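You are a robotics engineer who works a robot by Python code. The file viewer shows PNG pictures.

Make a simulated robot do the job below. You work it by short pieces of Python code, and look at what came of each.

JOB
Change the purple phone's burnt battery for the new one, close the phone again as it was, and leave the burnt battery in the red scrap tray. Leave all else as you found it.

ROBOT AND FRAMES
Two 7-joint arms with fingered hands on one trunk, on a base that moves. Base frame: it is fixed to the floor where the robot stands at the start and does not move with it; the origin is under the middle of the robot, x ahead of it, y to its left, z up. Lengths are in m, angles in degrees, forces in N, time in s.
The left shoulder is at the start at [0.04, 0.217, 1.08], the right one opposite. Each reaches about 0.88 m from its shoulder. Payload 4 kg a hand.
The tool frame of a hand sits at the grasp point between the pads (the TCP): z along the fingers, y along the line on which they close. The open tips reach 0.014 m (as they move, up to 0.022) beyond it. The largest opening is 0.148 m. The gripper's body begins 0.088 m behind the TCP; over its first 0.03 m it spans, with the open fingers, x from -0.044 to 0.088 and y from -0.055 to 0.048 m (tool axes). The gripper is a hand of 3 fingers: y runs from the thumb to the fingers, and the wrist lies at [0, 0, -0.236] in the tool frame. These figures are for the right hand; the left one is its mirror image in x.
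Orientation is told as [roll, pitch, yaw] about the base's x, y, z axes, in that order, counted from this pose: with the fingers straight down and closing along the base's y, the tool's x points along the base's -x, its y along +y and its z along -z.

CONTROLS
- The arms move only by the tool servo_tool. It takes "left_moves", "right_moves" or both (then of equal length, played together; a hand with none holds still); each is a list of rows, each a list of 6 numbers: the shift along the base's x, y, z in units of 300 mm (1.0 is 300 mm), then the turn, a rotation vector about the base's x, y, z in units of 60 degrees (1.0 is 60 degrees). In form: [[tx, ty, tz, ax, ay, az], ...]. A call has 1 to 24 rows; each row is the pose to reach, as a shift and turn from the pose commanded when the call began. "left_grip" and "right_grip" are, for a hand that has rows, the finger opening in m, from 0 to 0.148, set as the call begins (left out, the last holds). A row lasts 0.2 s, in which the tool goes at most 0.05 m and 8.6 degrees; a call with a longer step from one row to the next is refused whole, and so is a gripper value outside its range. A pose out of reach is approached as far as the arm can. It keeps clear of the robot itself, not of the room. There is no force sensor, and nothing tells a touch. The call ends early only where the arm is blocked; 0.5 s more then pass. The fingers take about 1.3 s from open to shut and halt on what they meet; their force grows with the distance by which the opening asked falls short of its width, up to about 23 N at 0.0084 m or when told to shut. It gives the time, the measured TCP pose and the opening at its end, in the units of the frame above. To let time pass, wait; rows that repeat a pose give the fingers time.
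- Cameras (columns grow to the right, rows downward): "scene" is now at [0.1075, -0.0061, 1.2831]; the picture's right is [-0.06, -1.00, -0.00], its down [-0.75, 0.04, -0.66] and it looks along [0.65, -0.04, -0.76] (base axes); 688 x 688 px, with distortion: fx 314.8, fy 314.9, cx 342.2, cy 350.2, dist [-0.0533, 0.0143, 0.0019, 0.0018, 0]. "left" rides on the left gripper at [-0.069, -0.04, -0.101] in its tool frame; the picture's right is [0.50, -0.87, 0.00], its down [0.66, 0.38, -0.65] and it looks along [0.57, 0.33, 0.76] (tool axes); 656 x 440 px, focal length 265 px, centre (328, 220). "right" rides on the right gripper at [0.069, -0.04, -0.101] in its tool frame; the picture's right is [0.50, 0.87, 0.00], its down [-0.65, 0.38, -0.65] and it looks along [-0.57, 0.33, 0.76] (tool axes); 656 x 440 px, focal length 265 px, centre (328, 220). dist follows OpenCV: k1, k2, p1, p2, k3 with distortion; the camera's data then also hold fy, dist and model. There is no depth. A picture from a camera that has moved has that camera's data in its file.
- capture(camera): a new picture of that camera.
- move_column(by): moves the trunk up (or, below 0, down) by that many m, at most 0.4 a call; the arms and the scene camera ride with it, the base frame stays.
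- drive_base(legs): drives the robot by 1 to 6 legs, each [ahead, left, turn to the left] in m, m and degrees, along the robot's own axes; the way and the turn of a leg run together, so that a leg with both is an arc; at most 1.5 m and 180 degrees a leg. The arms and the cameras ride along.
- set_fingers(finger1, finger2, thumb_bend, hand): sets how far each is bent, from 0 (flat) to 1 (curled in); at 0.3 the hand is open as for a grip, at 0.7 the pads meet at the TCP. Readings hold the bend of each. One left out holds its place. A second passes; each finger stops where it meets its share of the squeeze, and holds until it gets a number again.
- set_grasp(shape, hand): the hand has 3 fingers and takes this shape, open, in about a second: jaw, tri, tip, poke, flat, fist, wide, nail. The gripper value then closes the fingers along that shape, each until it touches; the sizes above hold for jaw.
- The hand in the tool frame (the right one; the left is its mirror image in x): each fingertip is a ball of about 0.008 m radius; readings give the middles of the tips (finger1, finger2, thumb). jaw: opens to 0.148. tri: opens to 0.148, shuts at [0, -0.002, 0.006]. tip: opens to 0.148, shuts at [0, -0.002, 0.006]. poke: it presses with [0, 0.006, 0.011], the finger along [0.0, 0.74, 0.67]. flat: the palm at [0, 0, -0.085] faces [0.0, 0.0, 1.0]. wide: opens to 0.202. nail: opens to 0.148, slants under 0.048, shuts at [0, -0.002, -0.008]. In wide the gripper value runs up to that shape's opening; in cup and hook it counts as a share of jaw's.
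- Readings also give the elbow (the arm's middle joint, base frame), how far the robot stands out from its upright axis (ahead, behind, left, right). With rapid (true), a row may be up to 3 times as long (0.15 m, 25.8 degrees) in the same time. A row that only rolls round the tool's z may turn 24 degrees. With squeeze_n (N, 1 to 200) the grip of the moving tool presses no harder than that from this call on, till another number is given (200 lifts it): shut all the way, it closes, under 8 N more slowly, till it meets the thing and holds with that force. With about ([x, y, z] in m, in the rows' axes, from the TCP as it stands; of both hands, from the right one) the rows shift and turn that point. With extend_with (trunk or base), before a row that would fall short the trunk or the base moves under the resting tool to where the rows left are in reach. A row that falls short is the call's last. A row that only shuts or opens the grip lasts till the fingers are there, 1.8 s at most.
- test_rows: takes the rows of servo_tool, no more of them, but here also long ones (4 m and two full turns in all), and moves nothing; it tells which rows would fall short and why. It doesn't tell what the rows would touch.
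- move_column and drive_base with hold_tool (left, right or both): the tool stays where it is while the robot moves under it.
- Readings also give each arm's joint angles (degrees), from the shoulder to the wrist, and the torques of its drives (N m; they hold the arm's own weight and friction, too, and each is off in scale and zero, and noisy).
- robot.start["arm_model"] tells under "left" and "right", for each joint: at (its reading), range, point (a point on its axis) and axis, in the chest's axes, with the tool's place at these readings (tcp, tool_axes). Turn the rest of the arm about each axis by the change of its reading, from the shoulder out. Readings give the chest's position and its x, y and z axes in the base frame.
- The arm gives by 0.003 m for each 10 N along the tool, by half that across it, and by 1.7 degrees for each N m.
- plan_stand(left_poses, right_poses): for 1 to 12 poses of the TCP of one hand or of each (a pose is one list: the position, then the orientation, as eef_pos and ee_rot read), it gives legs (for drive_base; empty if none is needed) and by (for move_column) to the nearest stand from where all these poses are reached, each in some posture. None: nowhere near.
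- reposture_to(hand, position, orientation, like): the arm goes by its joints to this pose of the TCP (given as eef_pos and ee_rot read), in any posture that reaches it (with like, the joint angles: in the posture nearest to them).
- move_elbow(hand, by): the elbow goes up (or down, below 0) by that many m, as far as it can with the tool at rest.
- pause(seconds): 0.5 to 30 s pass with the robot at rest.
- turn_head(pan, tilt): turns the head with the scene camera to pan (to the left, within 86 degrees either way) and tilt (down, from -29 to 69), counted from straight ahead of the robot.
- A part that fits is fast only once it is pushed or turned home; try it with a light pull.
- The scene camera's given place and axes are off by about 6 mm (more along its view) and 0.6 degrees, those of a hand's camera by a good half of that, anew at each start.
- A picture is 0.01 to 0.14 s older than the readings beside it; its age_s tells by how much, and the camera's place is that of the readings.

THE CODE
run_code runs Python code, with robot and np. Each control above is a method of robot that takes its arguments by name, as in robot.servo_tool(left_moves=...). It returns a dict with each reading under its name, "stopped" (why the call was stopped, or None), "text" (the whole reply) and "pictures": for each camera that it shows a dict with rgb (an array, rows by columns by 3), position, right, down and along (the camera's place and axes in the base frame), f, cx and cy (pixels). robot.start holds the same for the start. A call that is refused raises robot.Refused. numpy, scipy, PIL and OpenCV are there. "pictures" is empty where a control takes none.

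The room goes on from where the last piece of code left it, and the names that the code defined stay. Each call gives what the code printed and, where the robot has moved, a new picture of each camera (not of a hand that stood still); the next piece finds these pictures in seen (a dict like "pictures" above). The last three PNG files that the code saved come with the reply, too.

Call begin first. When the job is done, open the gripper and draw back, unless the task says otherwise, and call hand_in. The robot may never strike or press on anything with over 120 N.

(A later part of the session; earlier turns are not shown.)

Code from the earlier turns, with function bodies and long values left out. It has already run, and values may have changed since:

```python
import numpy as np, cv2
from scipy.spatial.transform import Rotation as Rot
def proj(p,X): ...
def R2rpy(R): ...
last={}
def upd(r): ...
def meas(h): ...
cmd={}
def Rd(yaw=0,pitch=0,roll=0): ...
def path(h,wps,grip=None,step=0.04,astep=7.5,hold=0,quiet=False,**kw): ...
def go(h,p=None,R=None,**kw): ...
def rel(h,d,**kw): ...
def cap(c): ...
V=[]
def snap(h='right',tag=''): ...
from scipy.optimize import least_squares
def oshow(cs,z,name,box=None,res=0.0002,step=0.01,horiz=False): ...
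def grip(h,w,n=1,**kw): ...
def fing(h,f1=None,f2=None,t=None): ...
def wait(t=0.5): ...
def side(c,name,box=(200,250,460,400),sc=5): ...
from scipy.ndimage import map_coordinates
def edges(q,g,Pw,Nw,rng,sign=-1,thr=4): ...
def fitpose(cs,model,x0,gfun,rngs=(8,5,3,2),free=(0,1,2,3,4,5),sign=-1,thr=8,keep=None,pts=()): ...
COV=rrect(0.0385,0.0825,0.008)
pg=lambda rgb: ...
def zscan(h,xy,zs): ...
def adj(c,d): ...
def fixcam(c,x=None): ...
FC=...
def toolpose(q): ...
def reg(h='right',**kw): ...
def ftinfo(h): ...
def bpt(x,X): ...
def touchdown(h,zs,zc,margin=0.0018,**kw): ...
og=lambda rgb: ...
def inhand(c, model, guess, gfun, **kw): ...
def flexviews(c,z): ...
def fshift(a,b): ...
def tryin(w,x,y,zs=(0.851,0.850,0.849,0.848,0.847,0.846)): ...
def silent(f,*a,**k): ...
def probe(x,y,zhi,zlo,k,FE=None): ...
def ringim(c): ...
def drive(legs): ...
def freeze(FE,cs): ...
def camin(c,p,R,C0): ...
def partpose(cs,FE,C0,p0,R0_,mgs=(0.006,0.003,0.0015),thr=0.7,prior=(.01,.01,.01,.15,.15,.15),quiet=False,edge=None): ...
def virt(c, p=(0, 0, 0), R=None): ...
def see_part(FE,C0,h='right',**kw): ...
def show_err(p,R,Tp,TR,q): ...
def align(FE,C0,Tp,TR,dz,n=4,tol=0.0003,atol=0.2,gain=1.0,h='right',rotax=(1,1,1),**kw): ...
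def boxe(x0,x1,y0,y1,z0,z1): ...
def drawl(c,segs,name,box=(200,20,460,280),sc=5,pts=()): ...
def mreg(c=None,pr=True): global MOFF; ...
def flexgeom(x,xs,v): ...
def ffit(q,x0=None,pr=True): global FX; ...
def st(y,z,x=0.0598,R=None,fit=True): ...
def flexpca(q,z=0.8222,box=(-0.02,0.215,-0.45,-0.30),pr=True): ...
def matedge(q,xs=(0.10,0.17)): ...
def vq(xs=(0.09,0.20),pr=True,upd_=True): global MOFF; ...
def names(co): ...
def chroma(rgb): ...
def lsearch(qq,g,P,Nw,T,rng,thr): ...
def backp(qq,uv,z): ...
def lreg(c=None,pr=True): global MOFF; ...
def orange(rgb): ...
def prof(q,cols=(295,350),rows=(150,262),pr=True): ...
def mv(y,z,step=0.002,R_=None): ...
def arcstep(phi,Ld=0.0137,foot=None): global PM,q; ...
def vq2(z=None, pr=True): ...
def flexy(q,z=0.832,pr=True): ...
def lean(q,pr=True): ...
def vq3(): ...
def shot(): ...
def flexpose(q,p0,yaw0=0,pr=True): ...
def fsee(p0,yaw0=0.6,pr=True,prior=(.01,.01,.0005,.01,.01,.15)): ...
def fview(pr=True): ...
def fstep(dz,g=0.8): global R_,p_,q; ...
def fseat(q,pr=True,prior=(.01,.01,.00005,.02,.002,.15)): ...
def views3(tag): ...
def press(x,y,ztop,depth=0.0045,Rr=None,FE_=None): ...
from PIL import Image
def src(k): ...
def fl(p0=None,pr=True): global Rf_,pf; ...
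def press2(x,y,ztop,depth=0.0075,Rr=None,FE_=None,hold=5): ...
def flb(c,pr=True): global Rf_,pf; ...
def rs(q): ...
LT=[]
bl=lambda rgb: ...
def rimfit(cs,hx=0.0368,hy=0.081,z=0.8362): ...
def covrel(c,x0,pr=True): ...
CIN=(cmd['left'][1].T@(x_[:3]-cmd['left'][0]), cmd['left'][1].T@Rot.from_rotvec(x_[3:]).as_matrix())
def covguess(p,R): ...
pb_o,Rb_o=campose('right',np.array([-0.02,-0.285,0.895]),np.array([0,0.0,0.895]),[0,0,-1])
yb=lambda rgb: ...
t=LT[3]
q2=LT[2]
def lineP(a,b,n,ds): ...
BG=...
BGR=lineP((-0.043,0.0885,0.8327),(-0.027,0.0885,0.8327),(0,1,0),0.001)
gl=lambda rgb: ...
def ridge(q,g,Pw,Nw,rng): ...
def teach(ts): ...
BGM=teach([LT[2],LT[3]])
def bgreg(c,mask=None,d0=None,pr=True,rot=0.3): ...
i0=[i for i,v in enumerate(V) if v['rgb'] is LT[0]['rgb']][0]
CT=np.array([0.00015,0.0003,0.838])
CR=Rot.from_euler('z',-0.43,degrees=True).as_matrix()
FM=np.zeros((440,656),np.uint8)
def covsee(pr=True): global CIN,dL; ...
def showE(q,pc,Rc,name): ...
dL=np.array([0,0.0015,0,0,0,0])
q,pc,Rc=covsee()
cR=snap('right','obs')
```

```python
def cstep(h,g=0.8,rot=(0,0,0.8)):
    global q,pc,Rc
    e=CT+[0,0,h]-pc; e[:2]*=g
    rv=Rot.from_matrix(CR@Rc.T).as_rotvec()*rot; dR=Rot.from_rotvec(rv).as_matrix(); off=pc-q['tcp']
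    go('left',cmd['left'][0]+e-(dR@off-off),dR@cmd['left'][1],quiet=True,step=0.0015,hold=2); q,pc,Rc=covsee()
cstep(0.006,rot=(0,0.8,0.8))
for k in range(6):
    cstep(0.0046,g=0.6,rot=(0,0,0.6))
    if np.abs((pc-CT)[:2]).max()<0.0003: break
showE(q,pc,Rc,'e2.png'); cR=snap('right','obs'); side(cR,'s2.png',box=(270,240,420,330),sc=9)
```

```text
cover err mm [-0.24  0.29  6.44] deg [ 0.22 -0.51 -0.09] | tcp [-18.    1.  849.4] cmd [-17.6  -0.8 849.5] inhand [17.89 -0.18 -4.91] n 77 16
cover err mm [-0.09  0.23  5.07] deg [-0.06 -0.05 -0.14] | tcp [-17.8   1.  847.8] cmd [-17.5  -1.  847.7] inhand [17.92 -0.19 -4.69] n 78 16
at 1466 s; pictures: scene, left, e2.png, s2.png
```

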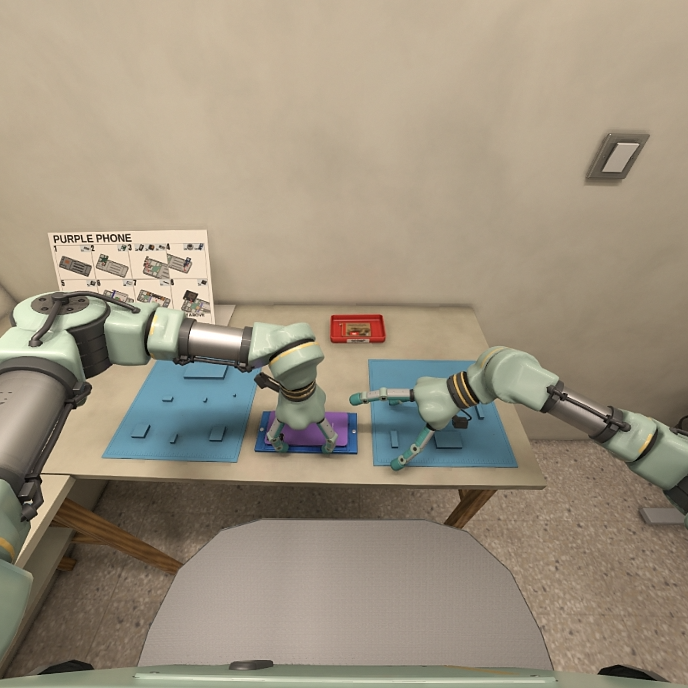

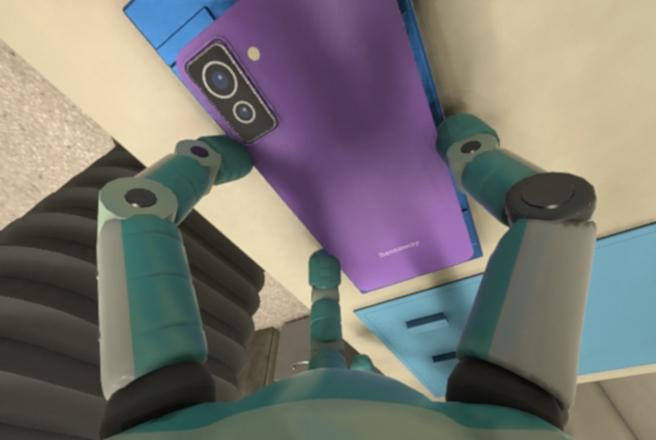

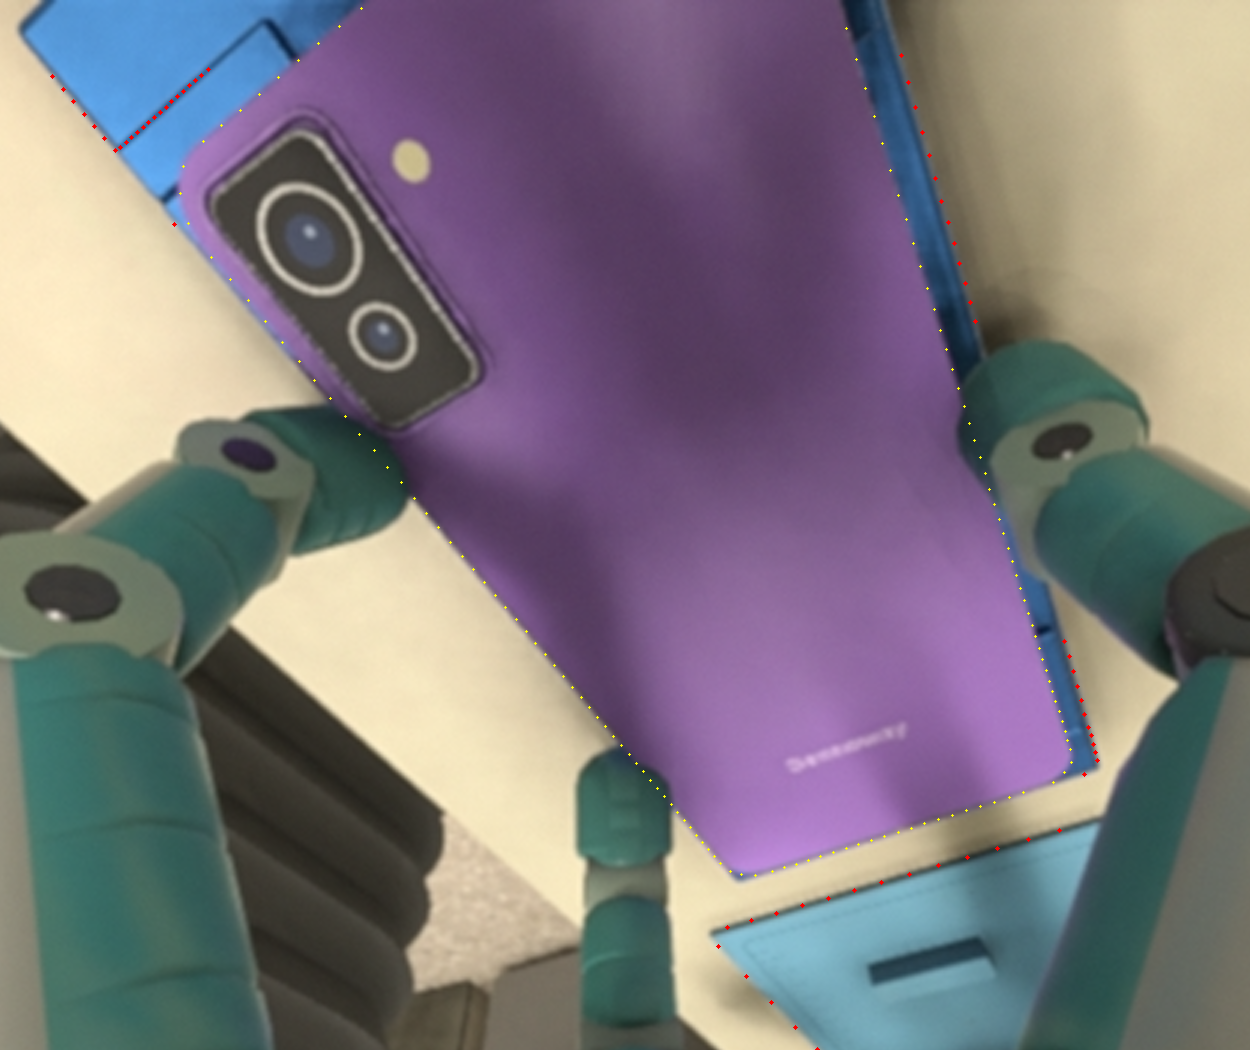

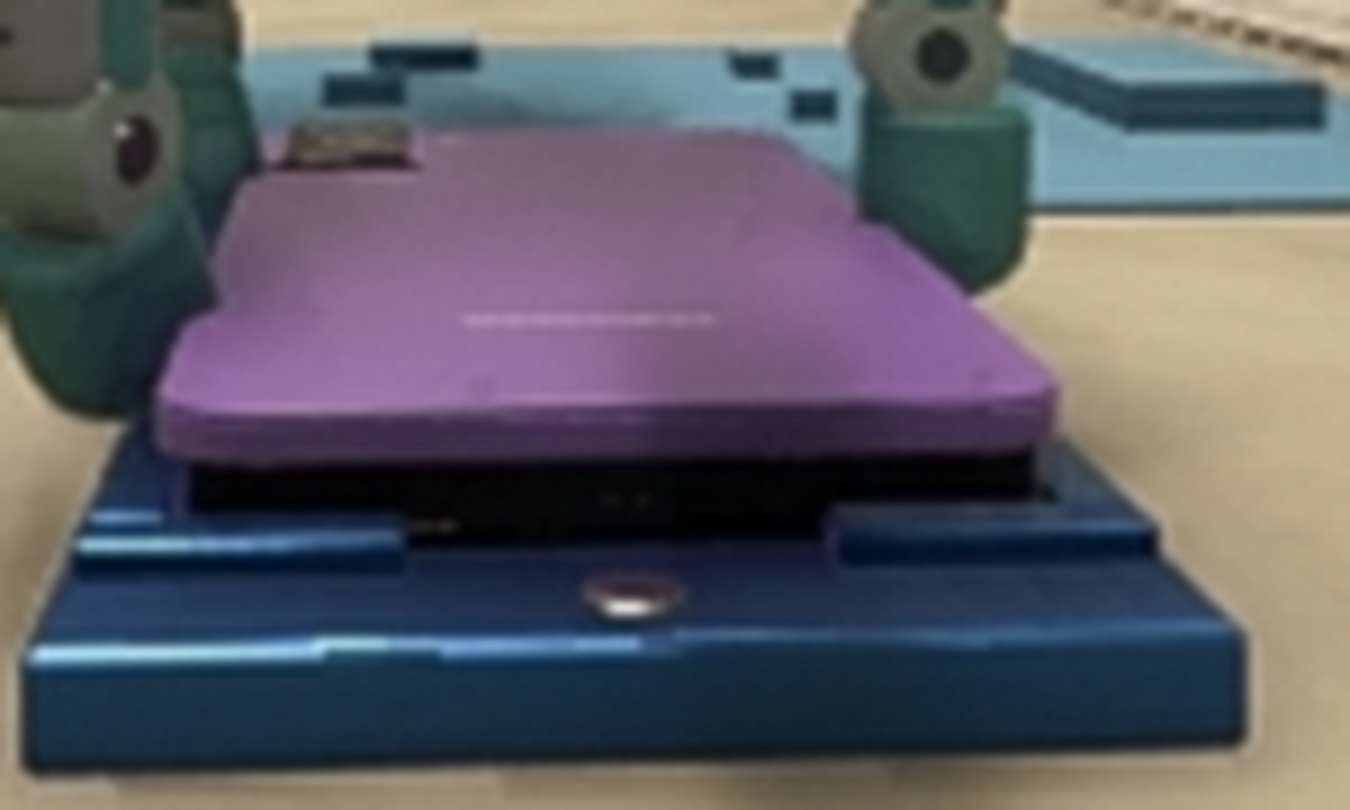

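```python
ims=[]
for k in range(6):
    e=(CT-pc); z0=pc[2]
    rv=Rot.from_matrix(CR@Rc.T).as_rotvec()*[0,0,0.5 if k<2 else 0]; dR=Rot.from_rotvec(rv).as_matrix()
    go('left',cmd['left'][0]+[0.5*e[0],0.5*e[1],-0.001],dR@cmd['left'][1],quiet=True,step=0.001,hold=2); q,pc,Rc=covsee(); ftinfo('left')
    if k%2: ims.append(cv2.resize(cap('right')['rgb'][::-1,::-1][255:320,270:420].copy(),None,fx=8,fy=8,interpolation=cv2.INTER_CUBIC))
    if pc[2]-CT[2]<0.0004 or q['tcp'][2]-cmd['left'][0][2]>0.0018: break
ims.append(cv2.resize(cap('right')['rgb'][::-1,::-1][255:320,270:420].copy(),None,fx=8,fy=8,interpolation=cv2.INTER_CUBIC))
Image.fromarray(np.vstack(ims[-3:])).save('s3.png')
```

```text
cover err mm [0.12 0.61 2.87] deg [ 0.02 -0.05  0.27] | tcp [-17.6   1.2 846.1] cmd [-17.4  -1.1 846.7] inhand [17.91 -0.14 -5.08] n 92 16
 r [47.4 48.8 62.6] zt [6.9 6.1 6.8] w 0.0822 [0.48, 0.48, 0.43]
cover err mm [-0.43 -0.06  2.37] deg [0.31 0.09 0.28] | tcp [-18.1   0.3 845.5] cmd [-17.5  -1.4 845.7] inhand [17.89  0.03 -4.9 ] n 95 16
 r [47.4 48.8 62.6] zt [6.9 6.1 6.8] w 0.0822 [0.48, 0.48, 0.43]
cover err mm [-0.06 -0.17  1.95] deg [-0.07 -0.04  0.  ] | tcp [-17.5   0.1 845.2] cmd [-17.3  -1.4 844.7] inhand [17.61  0.21 -5.13] n 98 16
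 r [47.5 48.3 62.6] zt [5.9 5.5 6.8] w 0.0824 [0.48, 0.48, 0.44]
cover err mm [-0.03 -0.15  1.88] deg [0.   0.06 0.01] | tcp [-17.1   0.2 845.1] cmd [-17.3  -1.3 843.7] inhand [17.31  0.17 -5.09] n 105 16
 r [47.6 48.3 62.6] zt [6.3 5.5 6.8] w 0.0824 [0.48, 0.48, 0.44]
cover err mm [-0.06 -0.18  1.8 ] deg [ 0.05  0.07 -0.01] | tcp [-17.   -0.  845.1] cmd [-17.2  -1.3 842.7] inhand [17.13  0.34 -5.12] n 104 16
 r [47.6 48.4 62.6] zt [6.3 5.7 6.8] w 0.0824 [0.48, 0.48, 0.44]
at 1471 s; pictures: scene, s3.png
```

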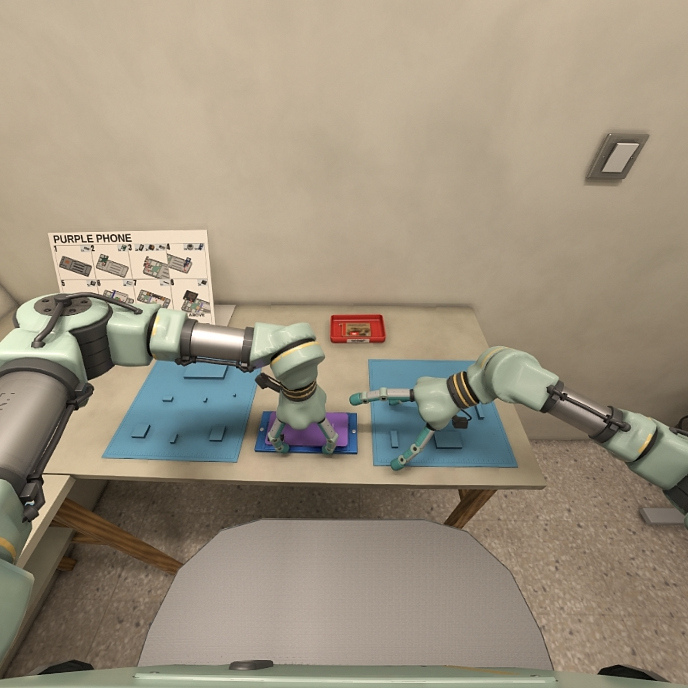

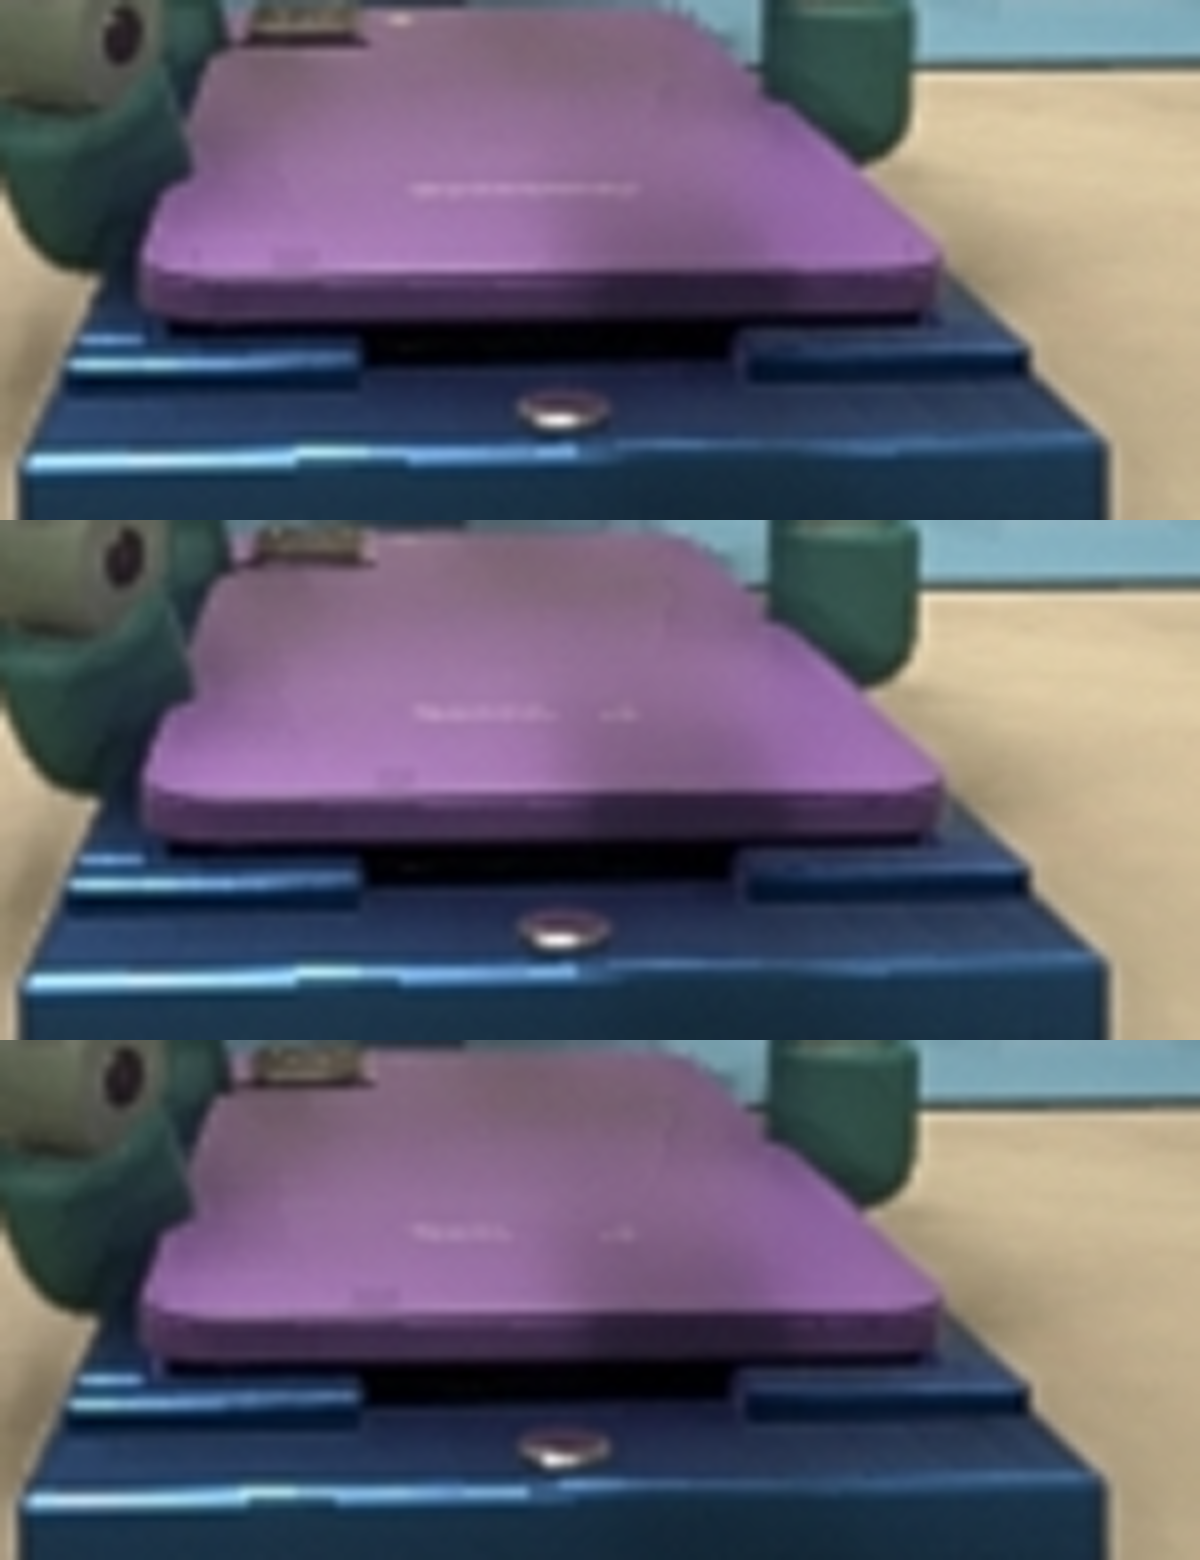

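```python
go('left',cmd['left'][0]+[0,0,0.0016],quiet=True,step=0.001,hold=1); q,pc,Rc=covsee()
fing('left',0.43,0.43,0.37); wait(0.5); q,pc,Rc=covsee(); ftinfo('left')
cA=cap('right')
rel('left',(0,0,0.005),quiet=True,step=0.0025,hold=1)
rel('left',(0,0,0.04),quiet=True,step=0.01,hold=1); wait(0.5)
cB=cap('right')
Image.fromarray(np.vstack([cv2.resize(c_['rgb'][::-1,::-1][255:320,270:420].copy(),None,fx=8,fy=8,interpolation=cv2.INTER_CUBIC) for c_ in (cA,cB)]+[cv2.resize(V[24]['rgb'][::-1,::-1][255:320,270:420].copy(),None,fx=8,fy=8,interpolation=cv2.INTER_CUBIC)])).save('s4.png')
```

```text
cover err mm [-0.47 -0.02  1.95] deg [-0.04  0.12 -0.05] | tcp [-17.4   0.3 845.2] cmd [-17.2  -1.3 844.3] inhand [17.16  0.17 -5.07] n 100 16
bend [0.43, 0.43, 0.38] r [58.4 58.1 71.3] z [5.6 5.9 6.2] None
cover err mm [-0.3  -0.08  0.33] deg [-0.23 -0.45 -0.01] | tcp [-18.3  -0.4 845.2] cmd [-17.2  -1.3 844.3] inhand [18.19  0.95 -6.71] n 115 16
 r [58.4 57.2 71.3] zt [5.6 6.3 6.2] w 0.0974 [0.43, 0.43, 0.38]
at 1476 s; pictures: scene, left, s4.png
```

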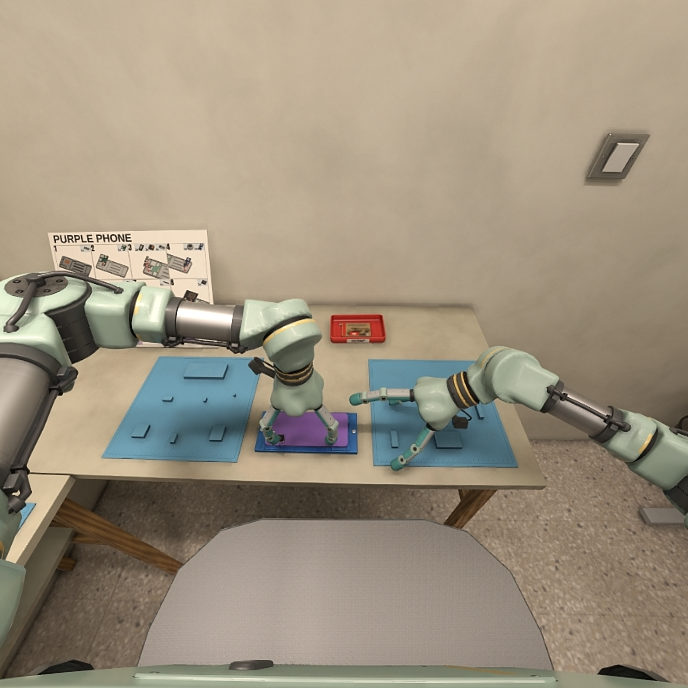

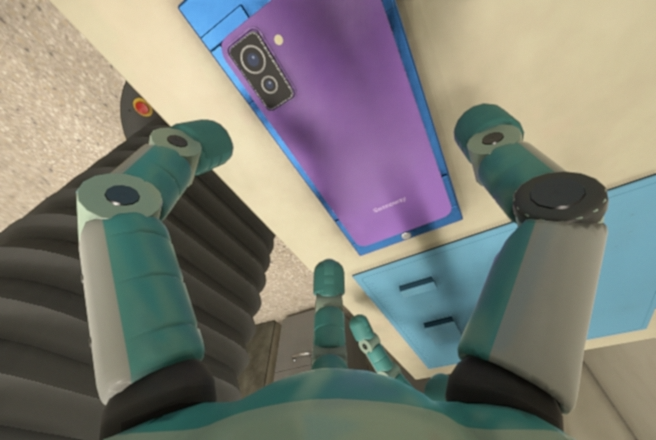

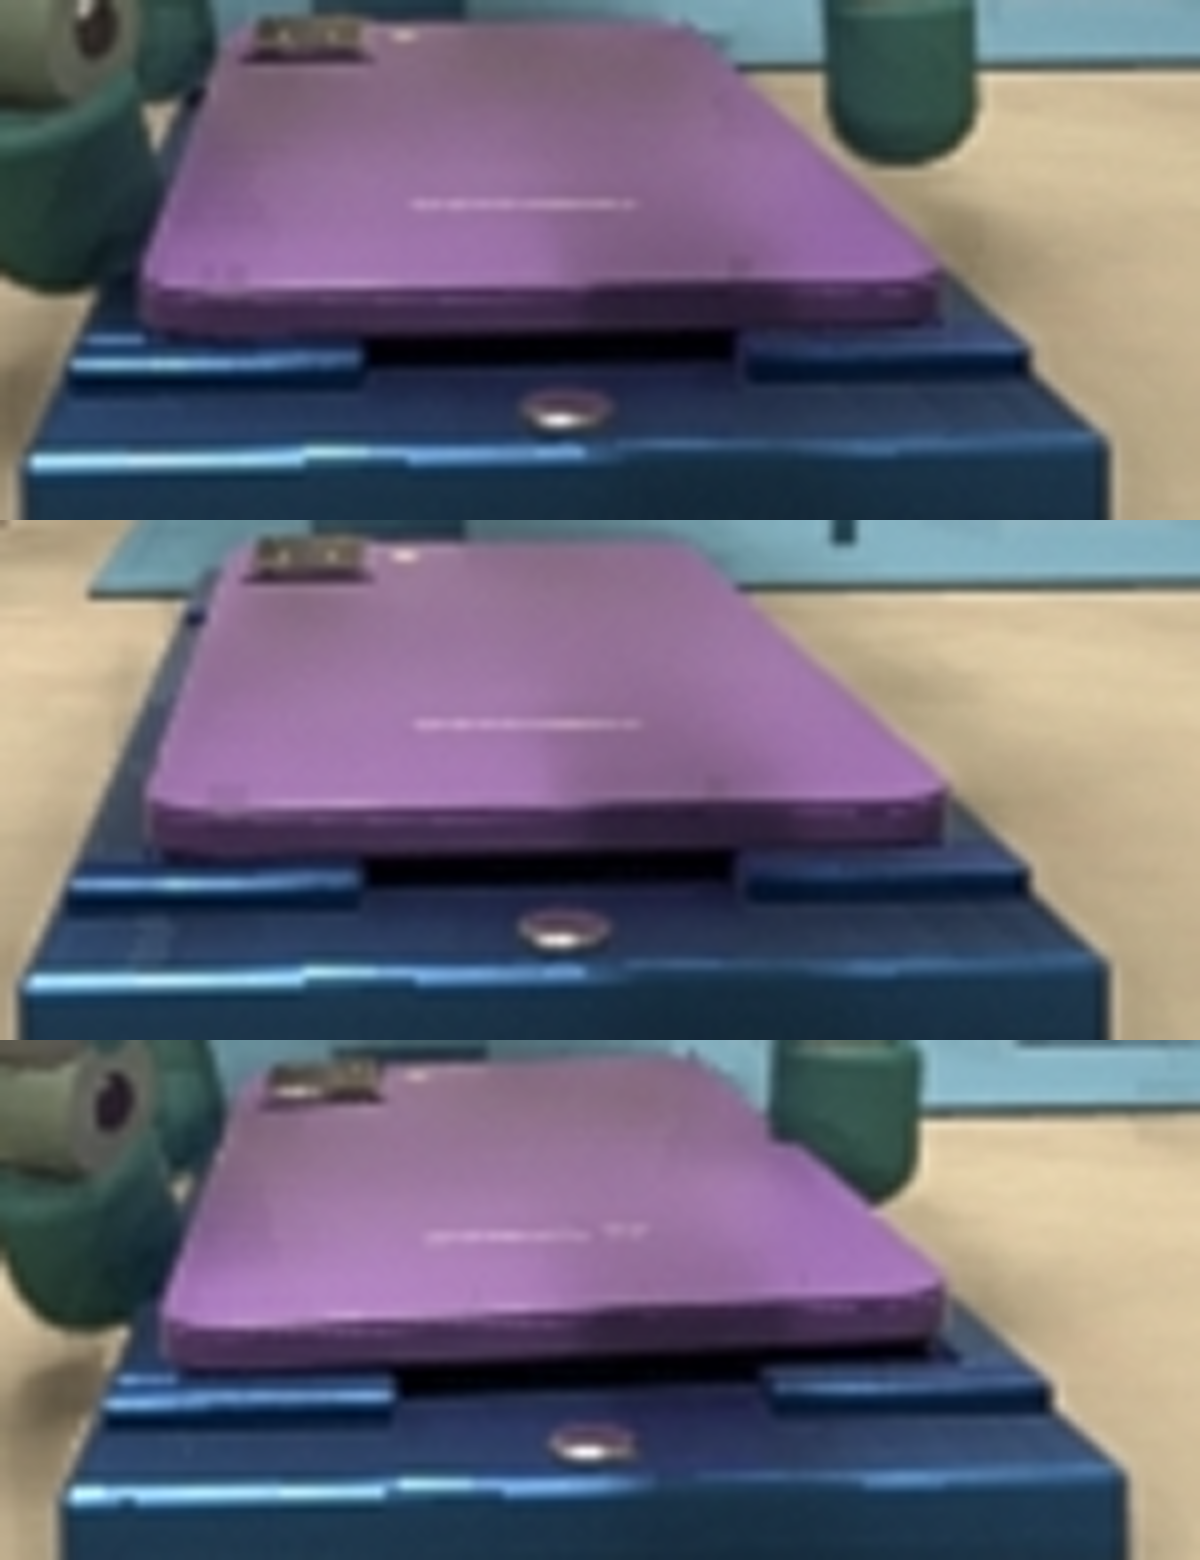

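```python
upd(robot.set_grasp(shape='jaw',hand='left')); grip('left',0.002,n=2,squeeze_n=200)
RLp=Rd(90)
def obsy(c):
    g=pg(c['rgb'][::-1,::-1]); G=c['rgb'][::-1,::-1].astype(float)
    out=[]
    for u0,u1 in ((296,312),(325,350),(366,382)):
        col=np.clip(G[283:305,u0:u1,0]-G[283:305,u0:u1,1],0,None).mean(1); lum=G[283:305,u0:u1].mean((1,2))
        d=-(lum[1:]-lum[:-1]); i=np.argmax(d[:11]); w=np.clip(d[i-1:i+2],0,None); out.append(283+0.5+(w*np.arange(i-1,i+2)).sum()/w.sum())
    return np.round(out,2)
OBS=[cap('right')]; print('before',obsy(OBS[-1]))
go('left',(0,-0.002,0.862),RLp,quiet=True,step=0.01,hold=1)
for z in (0.855,0.8525,0.8505,0.8485,0.8465):
    go('left',(0,-0.002,z),RLp,quiet=True,step=0.0015,hold=2); OBS.append(cap('right')); print(z,np.round(meas('left')[0]*1e3,1),obsy(OBS[-1]))
wait(0.8)
go('left',(0,-0.002,0.855),RLp,quiet=True,step=0.002); go('left',(0,-0.002,0.865),RLp,quiet=True,step=0.005,hold=1); OBS.append(cap('right')); print('after',obsy(OBS[-1]))
Image.fromarray(np.vstack([cv2.resize(c_['rgb'][::-1,::-1][255:320,270:420].copy(),None,fx=8,fy=8,interpolation=cv2.INTER_CUBIC) for c_ in (OBS[0],OBS[-2],OBS[-1])])).save('s5.png')
```

```text
before [290.69 290.32 289.51]
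0.855 [ -0.2  -2.2 853.5] [290.75 290.38 289.55]
0.8525 [ -0.4  -2.4 854.6] [290.62 290.42 289.47]
0.8505 [ -0.4  -2.4 854.6] [290.63 290.39 289.49]
0.8485 [ -0.3  -2.5 854.5] [290.89 290.42 289.64]
0.8465 [ -0.5  -2.6 854.3] [291.3  290.49 289.88]
after [290.59 289.95 289.41]
at 1493 s; pictures: scene, left, s5.png
```

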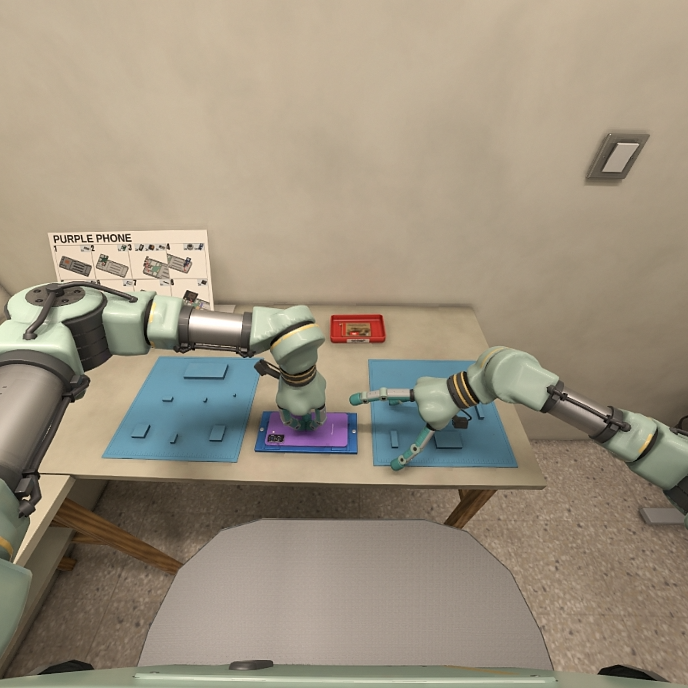

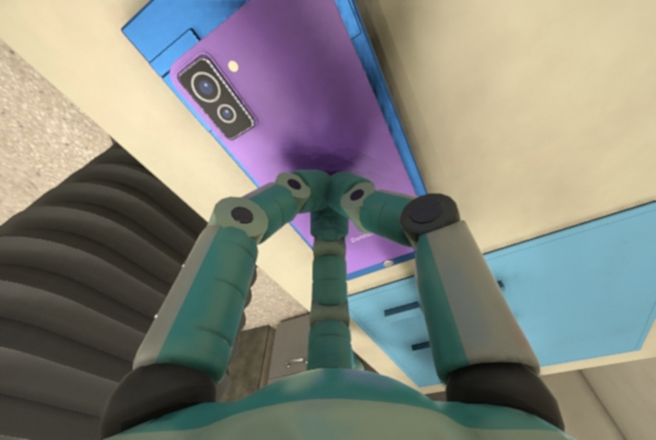

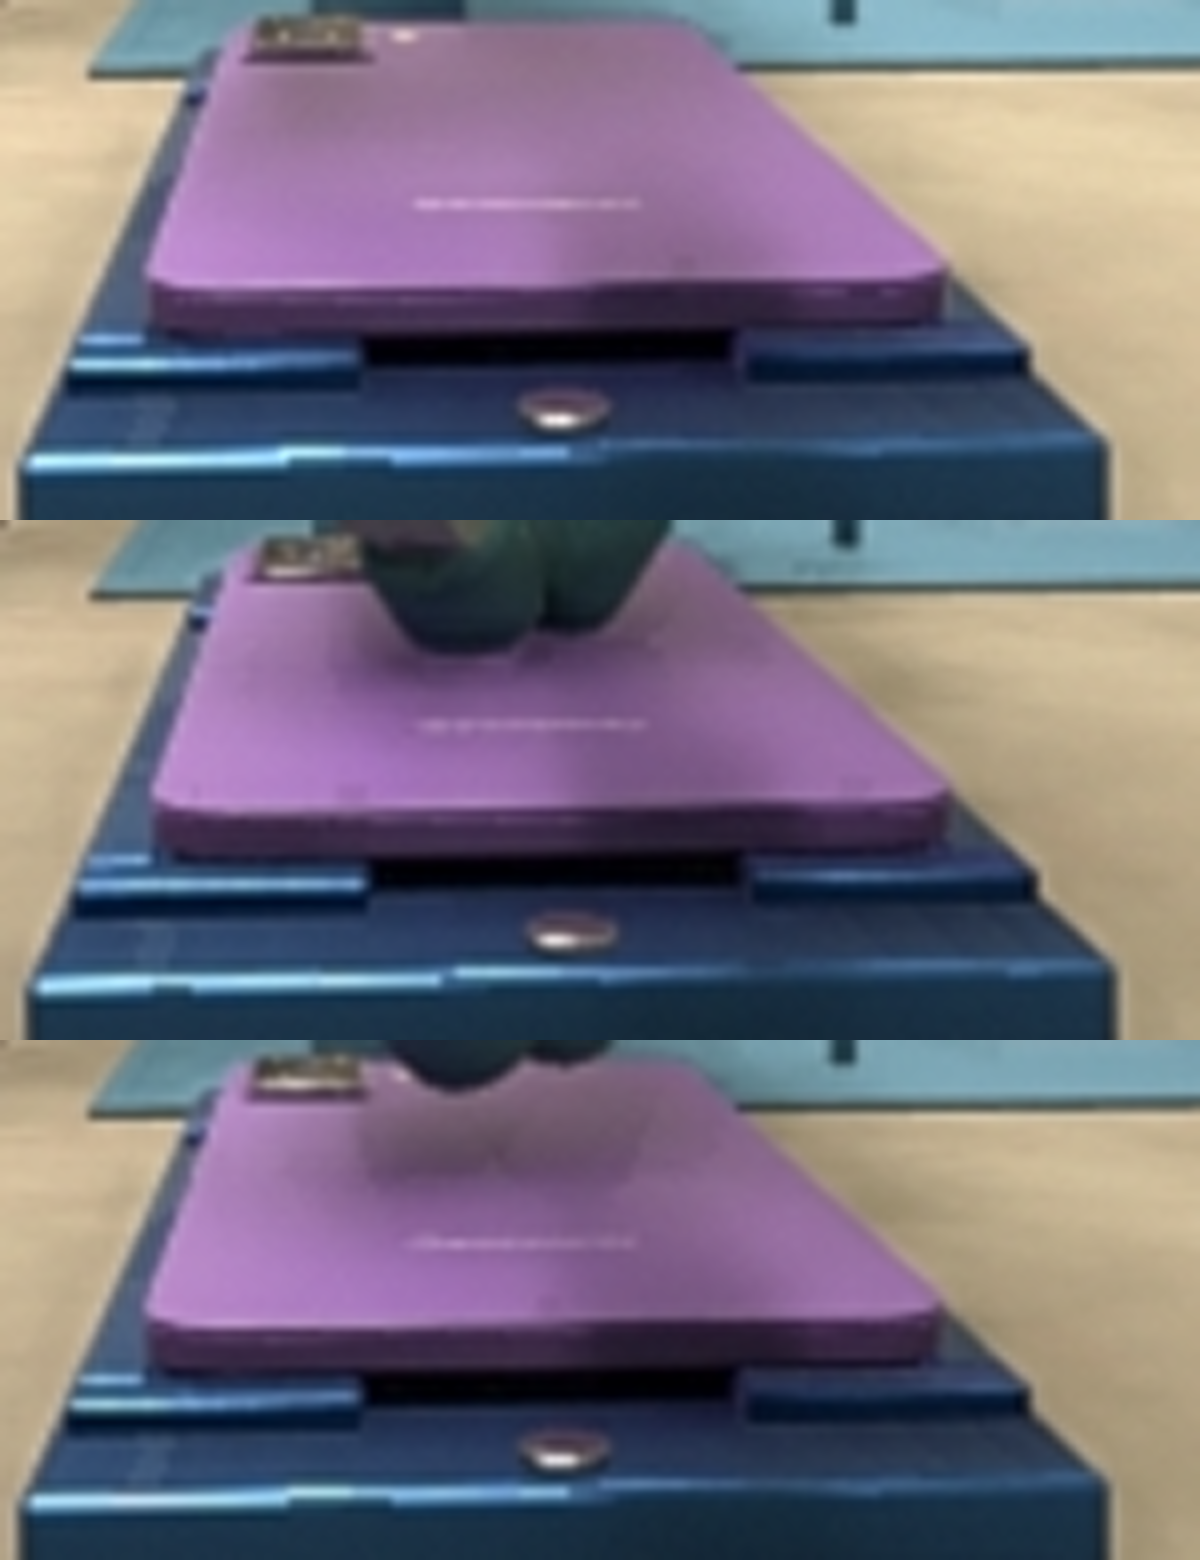

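```python
def lpress(x,y,z=0.848):
    go('left',(x,y-0.002,0.863),RLp,quiet=True,step=0.012); go('left',(x,y-0.002,0.855),RLp,quiet=True,step=0.003)
    go('left',(x,y-0.002,z),RLp,quiet=True,step=0.0015,hold=3); print((x,y),'meas',np.round(meas('left')[0]*1e3,1),last['stopped'])
    go('left',(x,y-0.002,0.855),RLp,quiet=True,step=0.002); go('left',(x,y-0.002,0.863),RLp,quiet=True,step=0.004)
# the right hand's upper fingertip is at y=-0.10: draw it back for the presses at that end
go('right',pb_o+[0,-0.06,0.01],Rb_o,quiet=True)
for xy in ((0.022,0.064),(-0.022,0.028),(-0.022,-0.064),(0.022,-0.064),(0.005,0.062),(0,0)): lpress(*xy)
go('left',(0,0.05,0.93),RLp,quiet=True); grip('left',0.148,n=1)
path('left',[((-0.01,0.17,0.95),Rd(45)),((-0.02,0.28,0.96),Rd(0))],quiet=True)
go('right',pb_o,Rb_o,quiet=True); wait(0.5); cC=snap('right','closed side')
print(np.round(V[23]['tp']*1e3,1),np.round(R2rpy(V[23]['tR']),1),np.round(cC['tp']*1e3,1),np.round(R2rpy(cC['tR']),1))
Image.fromarray(np.vstack([cv2.resize(c_['rgb'][::-1,::-1][255:330,265:425].copy(),None,fx=8,fy=8,interpolation=cv2.INTER_CUBIC) for c_ in (V[23],cC)])).save('s6.png')
```

```text
(0.022, 0.064) meas [ 23.4  62.  853.6] None
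(-0.022, 0.028) meas [-21.5  27.2 854.3] None
(-0.022, -0.064) meas [-21.9 -65.9 853.3] None
(0.022, -0.064) meas [ 21.8 -64.8 853.9] None
(0.005, 0.062) meas [  5.4  60.2 854.1] None
(0, 0) meas [  0.7  -2.2 853.9] None
[ -11.6 -158.1  888.5] [ 30.4 -40.9  44.6] [  -9.7 -156.5  888.7] [ 29.8 -40.7  44.4]
at 1539 s; pictures: scene, left, s6.png
```

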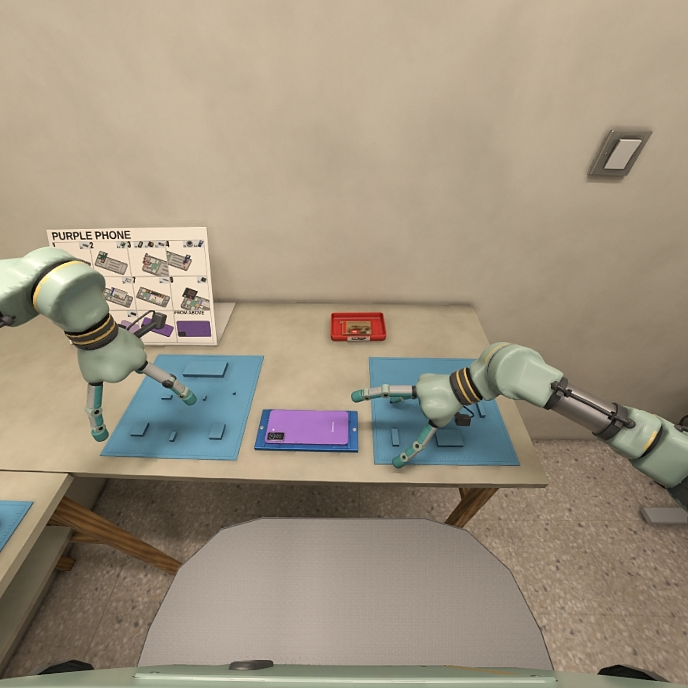

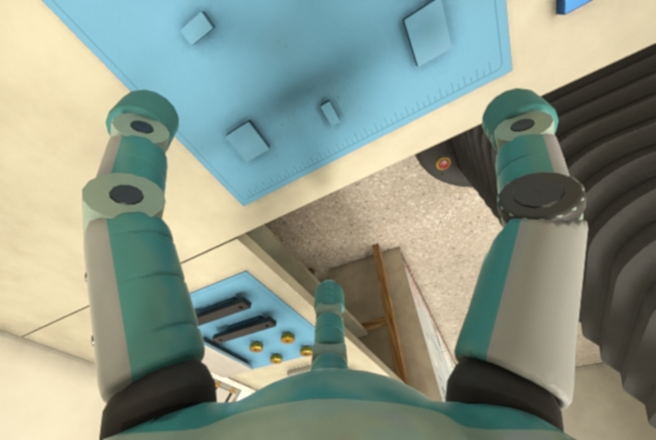

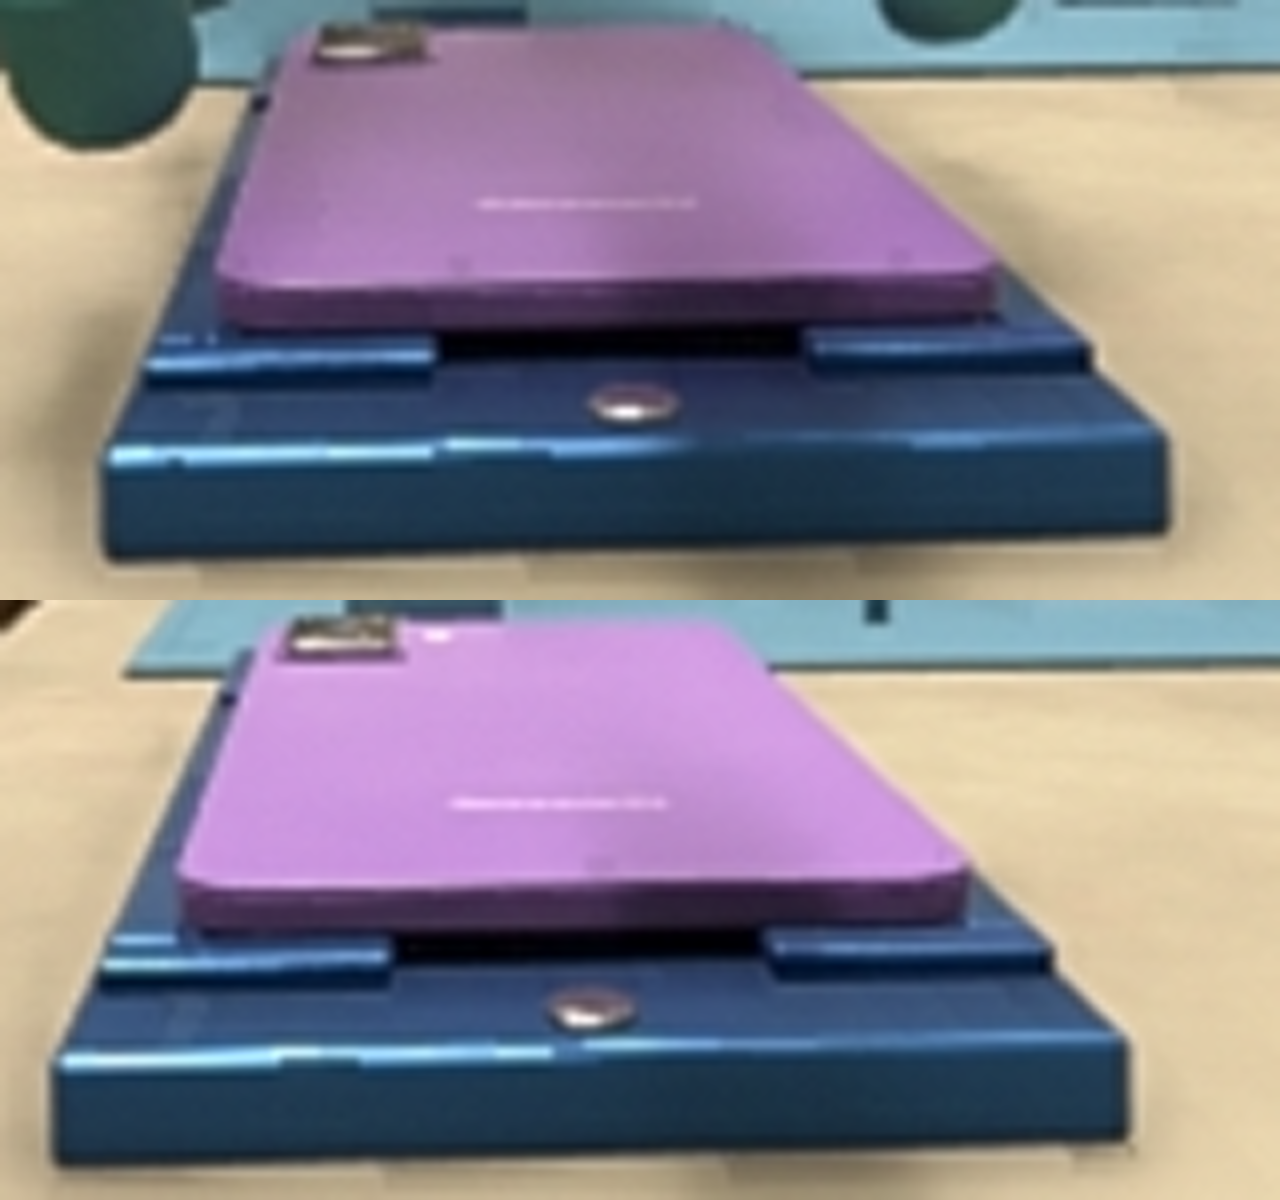

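```python
def ecc(a,b,box,mode=cv2.MOTION_TRANSLATION,ch=2,init=(0,0)):
    u0,v0,u1,v1=box
    f=lambda im:(lambda g:cv2.GaussianBlur(g,(0,0),0.7)-cv2.GaussianBlur(g,(0,0),4))(im[::-1,::-1][...,ch].astype(np.float32))
    A,B=f(a),f(b); W=np.array([[1,0,u0+init[0]],[0,1,v0+init[1]]],np.float32)
    cc,W=cv2.findTransformECC(A[v0:v1,u0:u1].copy(),B,W,mode,(3,200,1e-6),None,1)
    return np.round([W[0,2]-u0,W[1,2]-v0,cc],2)
B_={'plateL':(268,316,285,328),'plateR':(398,313,415,325),'screw':(332,302,349,311),'covL':(284,284,298,297),'covR':(378,284,393,296),'logo':(318,277,354,284),'glass':(296,253,320,266)}
for nm,c_ in (('press25',OBS[-2]),('after',OBS[-1]),('final',cC)):
    print(nm,{k:ecc(OBS[0]['rgb'],c_['rgb'],b,ch=0 if k in('covL','covR','plateL','plateR') else 1).tolist() for k,b in B_.items()})
print('start',{k:ecc(OBS[0]['rgb'],V[23]['rgb'],b,ch=0 if k in('covL','covR','plateL','plateR') else 1,init=(3,-0.3)).tolist() for k,b in B_.items()})
```

```text
press25 {'plateL': [0.98, 0.46, 1.0], 'plateR': [0.96, 0.64, 0.99], 'screw': [0.22, 0.01, 0.96], 'covL': [0.72, 0.18, 0.99], 'covR': [0.65, 0.38, 0.99], 'logo': [0.75, 0.14, 0.94], 'glass': [0.26, 0.06, 0.44]}
after {'plateL': [0.12, -0.03, 1.0], 'plateR': [0.01, -0.0, 1.0], 'screw': [-0.05, -0.13, 0.97], 'covL': [-0.05, -0.27, 0.99], 'covR': [-0.29, -0.25, 0.99], 'logo': [-0.25, -0.12, 0.93], 'glass': [-0.19, -0.02, 0.83]}
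final {'plateL': [-0.86, -0.09, 0.99], 'plateR': [-2.29, -0.13, 0.99], 'screw': [-2.13, -0.46, 0.83], 'covL': [-0.85, -0.19, 1.0], 'covR': [-2.23, -0.21, 0.99], 'logo': [-0.77, -0.02, 0.95], 'glass': [-0.77, -0.04, 0.88]}
start {'plateL': [5.34, -1.05, 0.99], 'plateR': [2.75, -1.14, 1.0], 'screw': [3.51, -0.92, 0.98], 'covL': [3.91, -0.17, 0.98], 'covR': [2.27, -0.57, 0.97], 'logo': [2.51, -0.0, 0.94], 'glass': [2.7, 0.87, 0.75]}
at 1539 s; pictures: none, as the robot has not moved
```

```python
path('right',[(pb_o+[0,-0.01,0.06],Rb_o),((0,-0.05,0.94),Rd(20))],quiet=True)
EV=[]
for i in (1,2,3,4):
    yw=round(R2rpy(V[i]['tR'])[2]); go('right',V[i]['tp'],Rd(yw),quiet=True); wait(0.5); EV.append(snap('right','closed'))
print([(e['n'],e['h'],e['ch'],e['ref'],'tpl' in e) for e in FC])
oshow([V[3],EV[2]],0.838,'cmp.png',box=(-0.05,0.05,-0.11,0.11),res=0.0002)
```

```text
[('sR', (0.0055, 0.0048), 0, 1, False), ('sL', (0.0055, 0.0048), 0, 5, False), ('flash', (0.004, 0.004), 1, 5, False), ('logo', (0.015, 0.005), 1, 1, False), ('lens1', (0.007, 0.007), 1, 5, False), ('lens2', (0.0055, 0.0055), 1, 5, False)]
at 1552 s; pictures: scene, right, cmp.png
```

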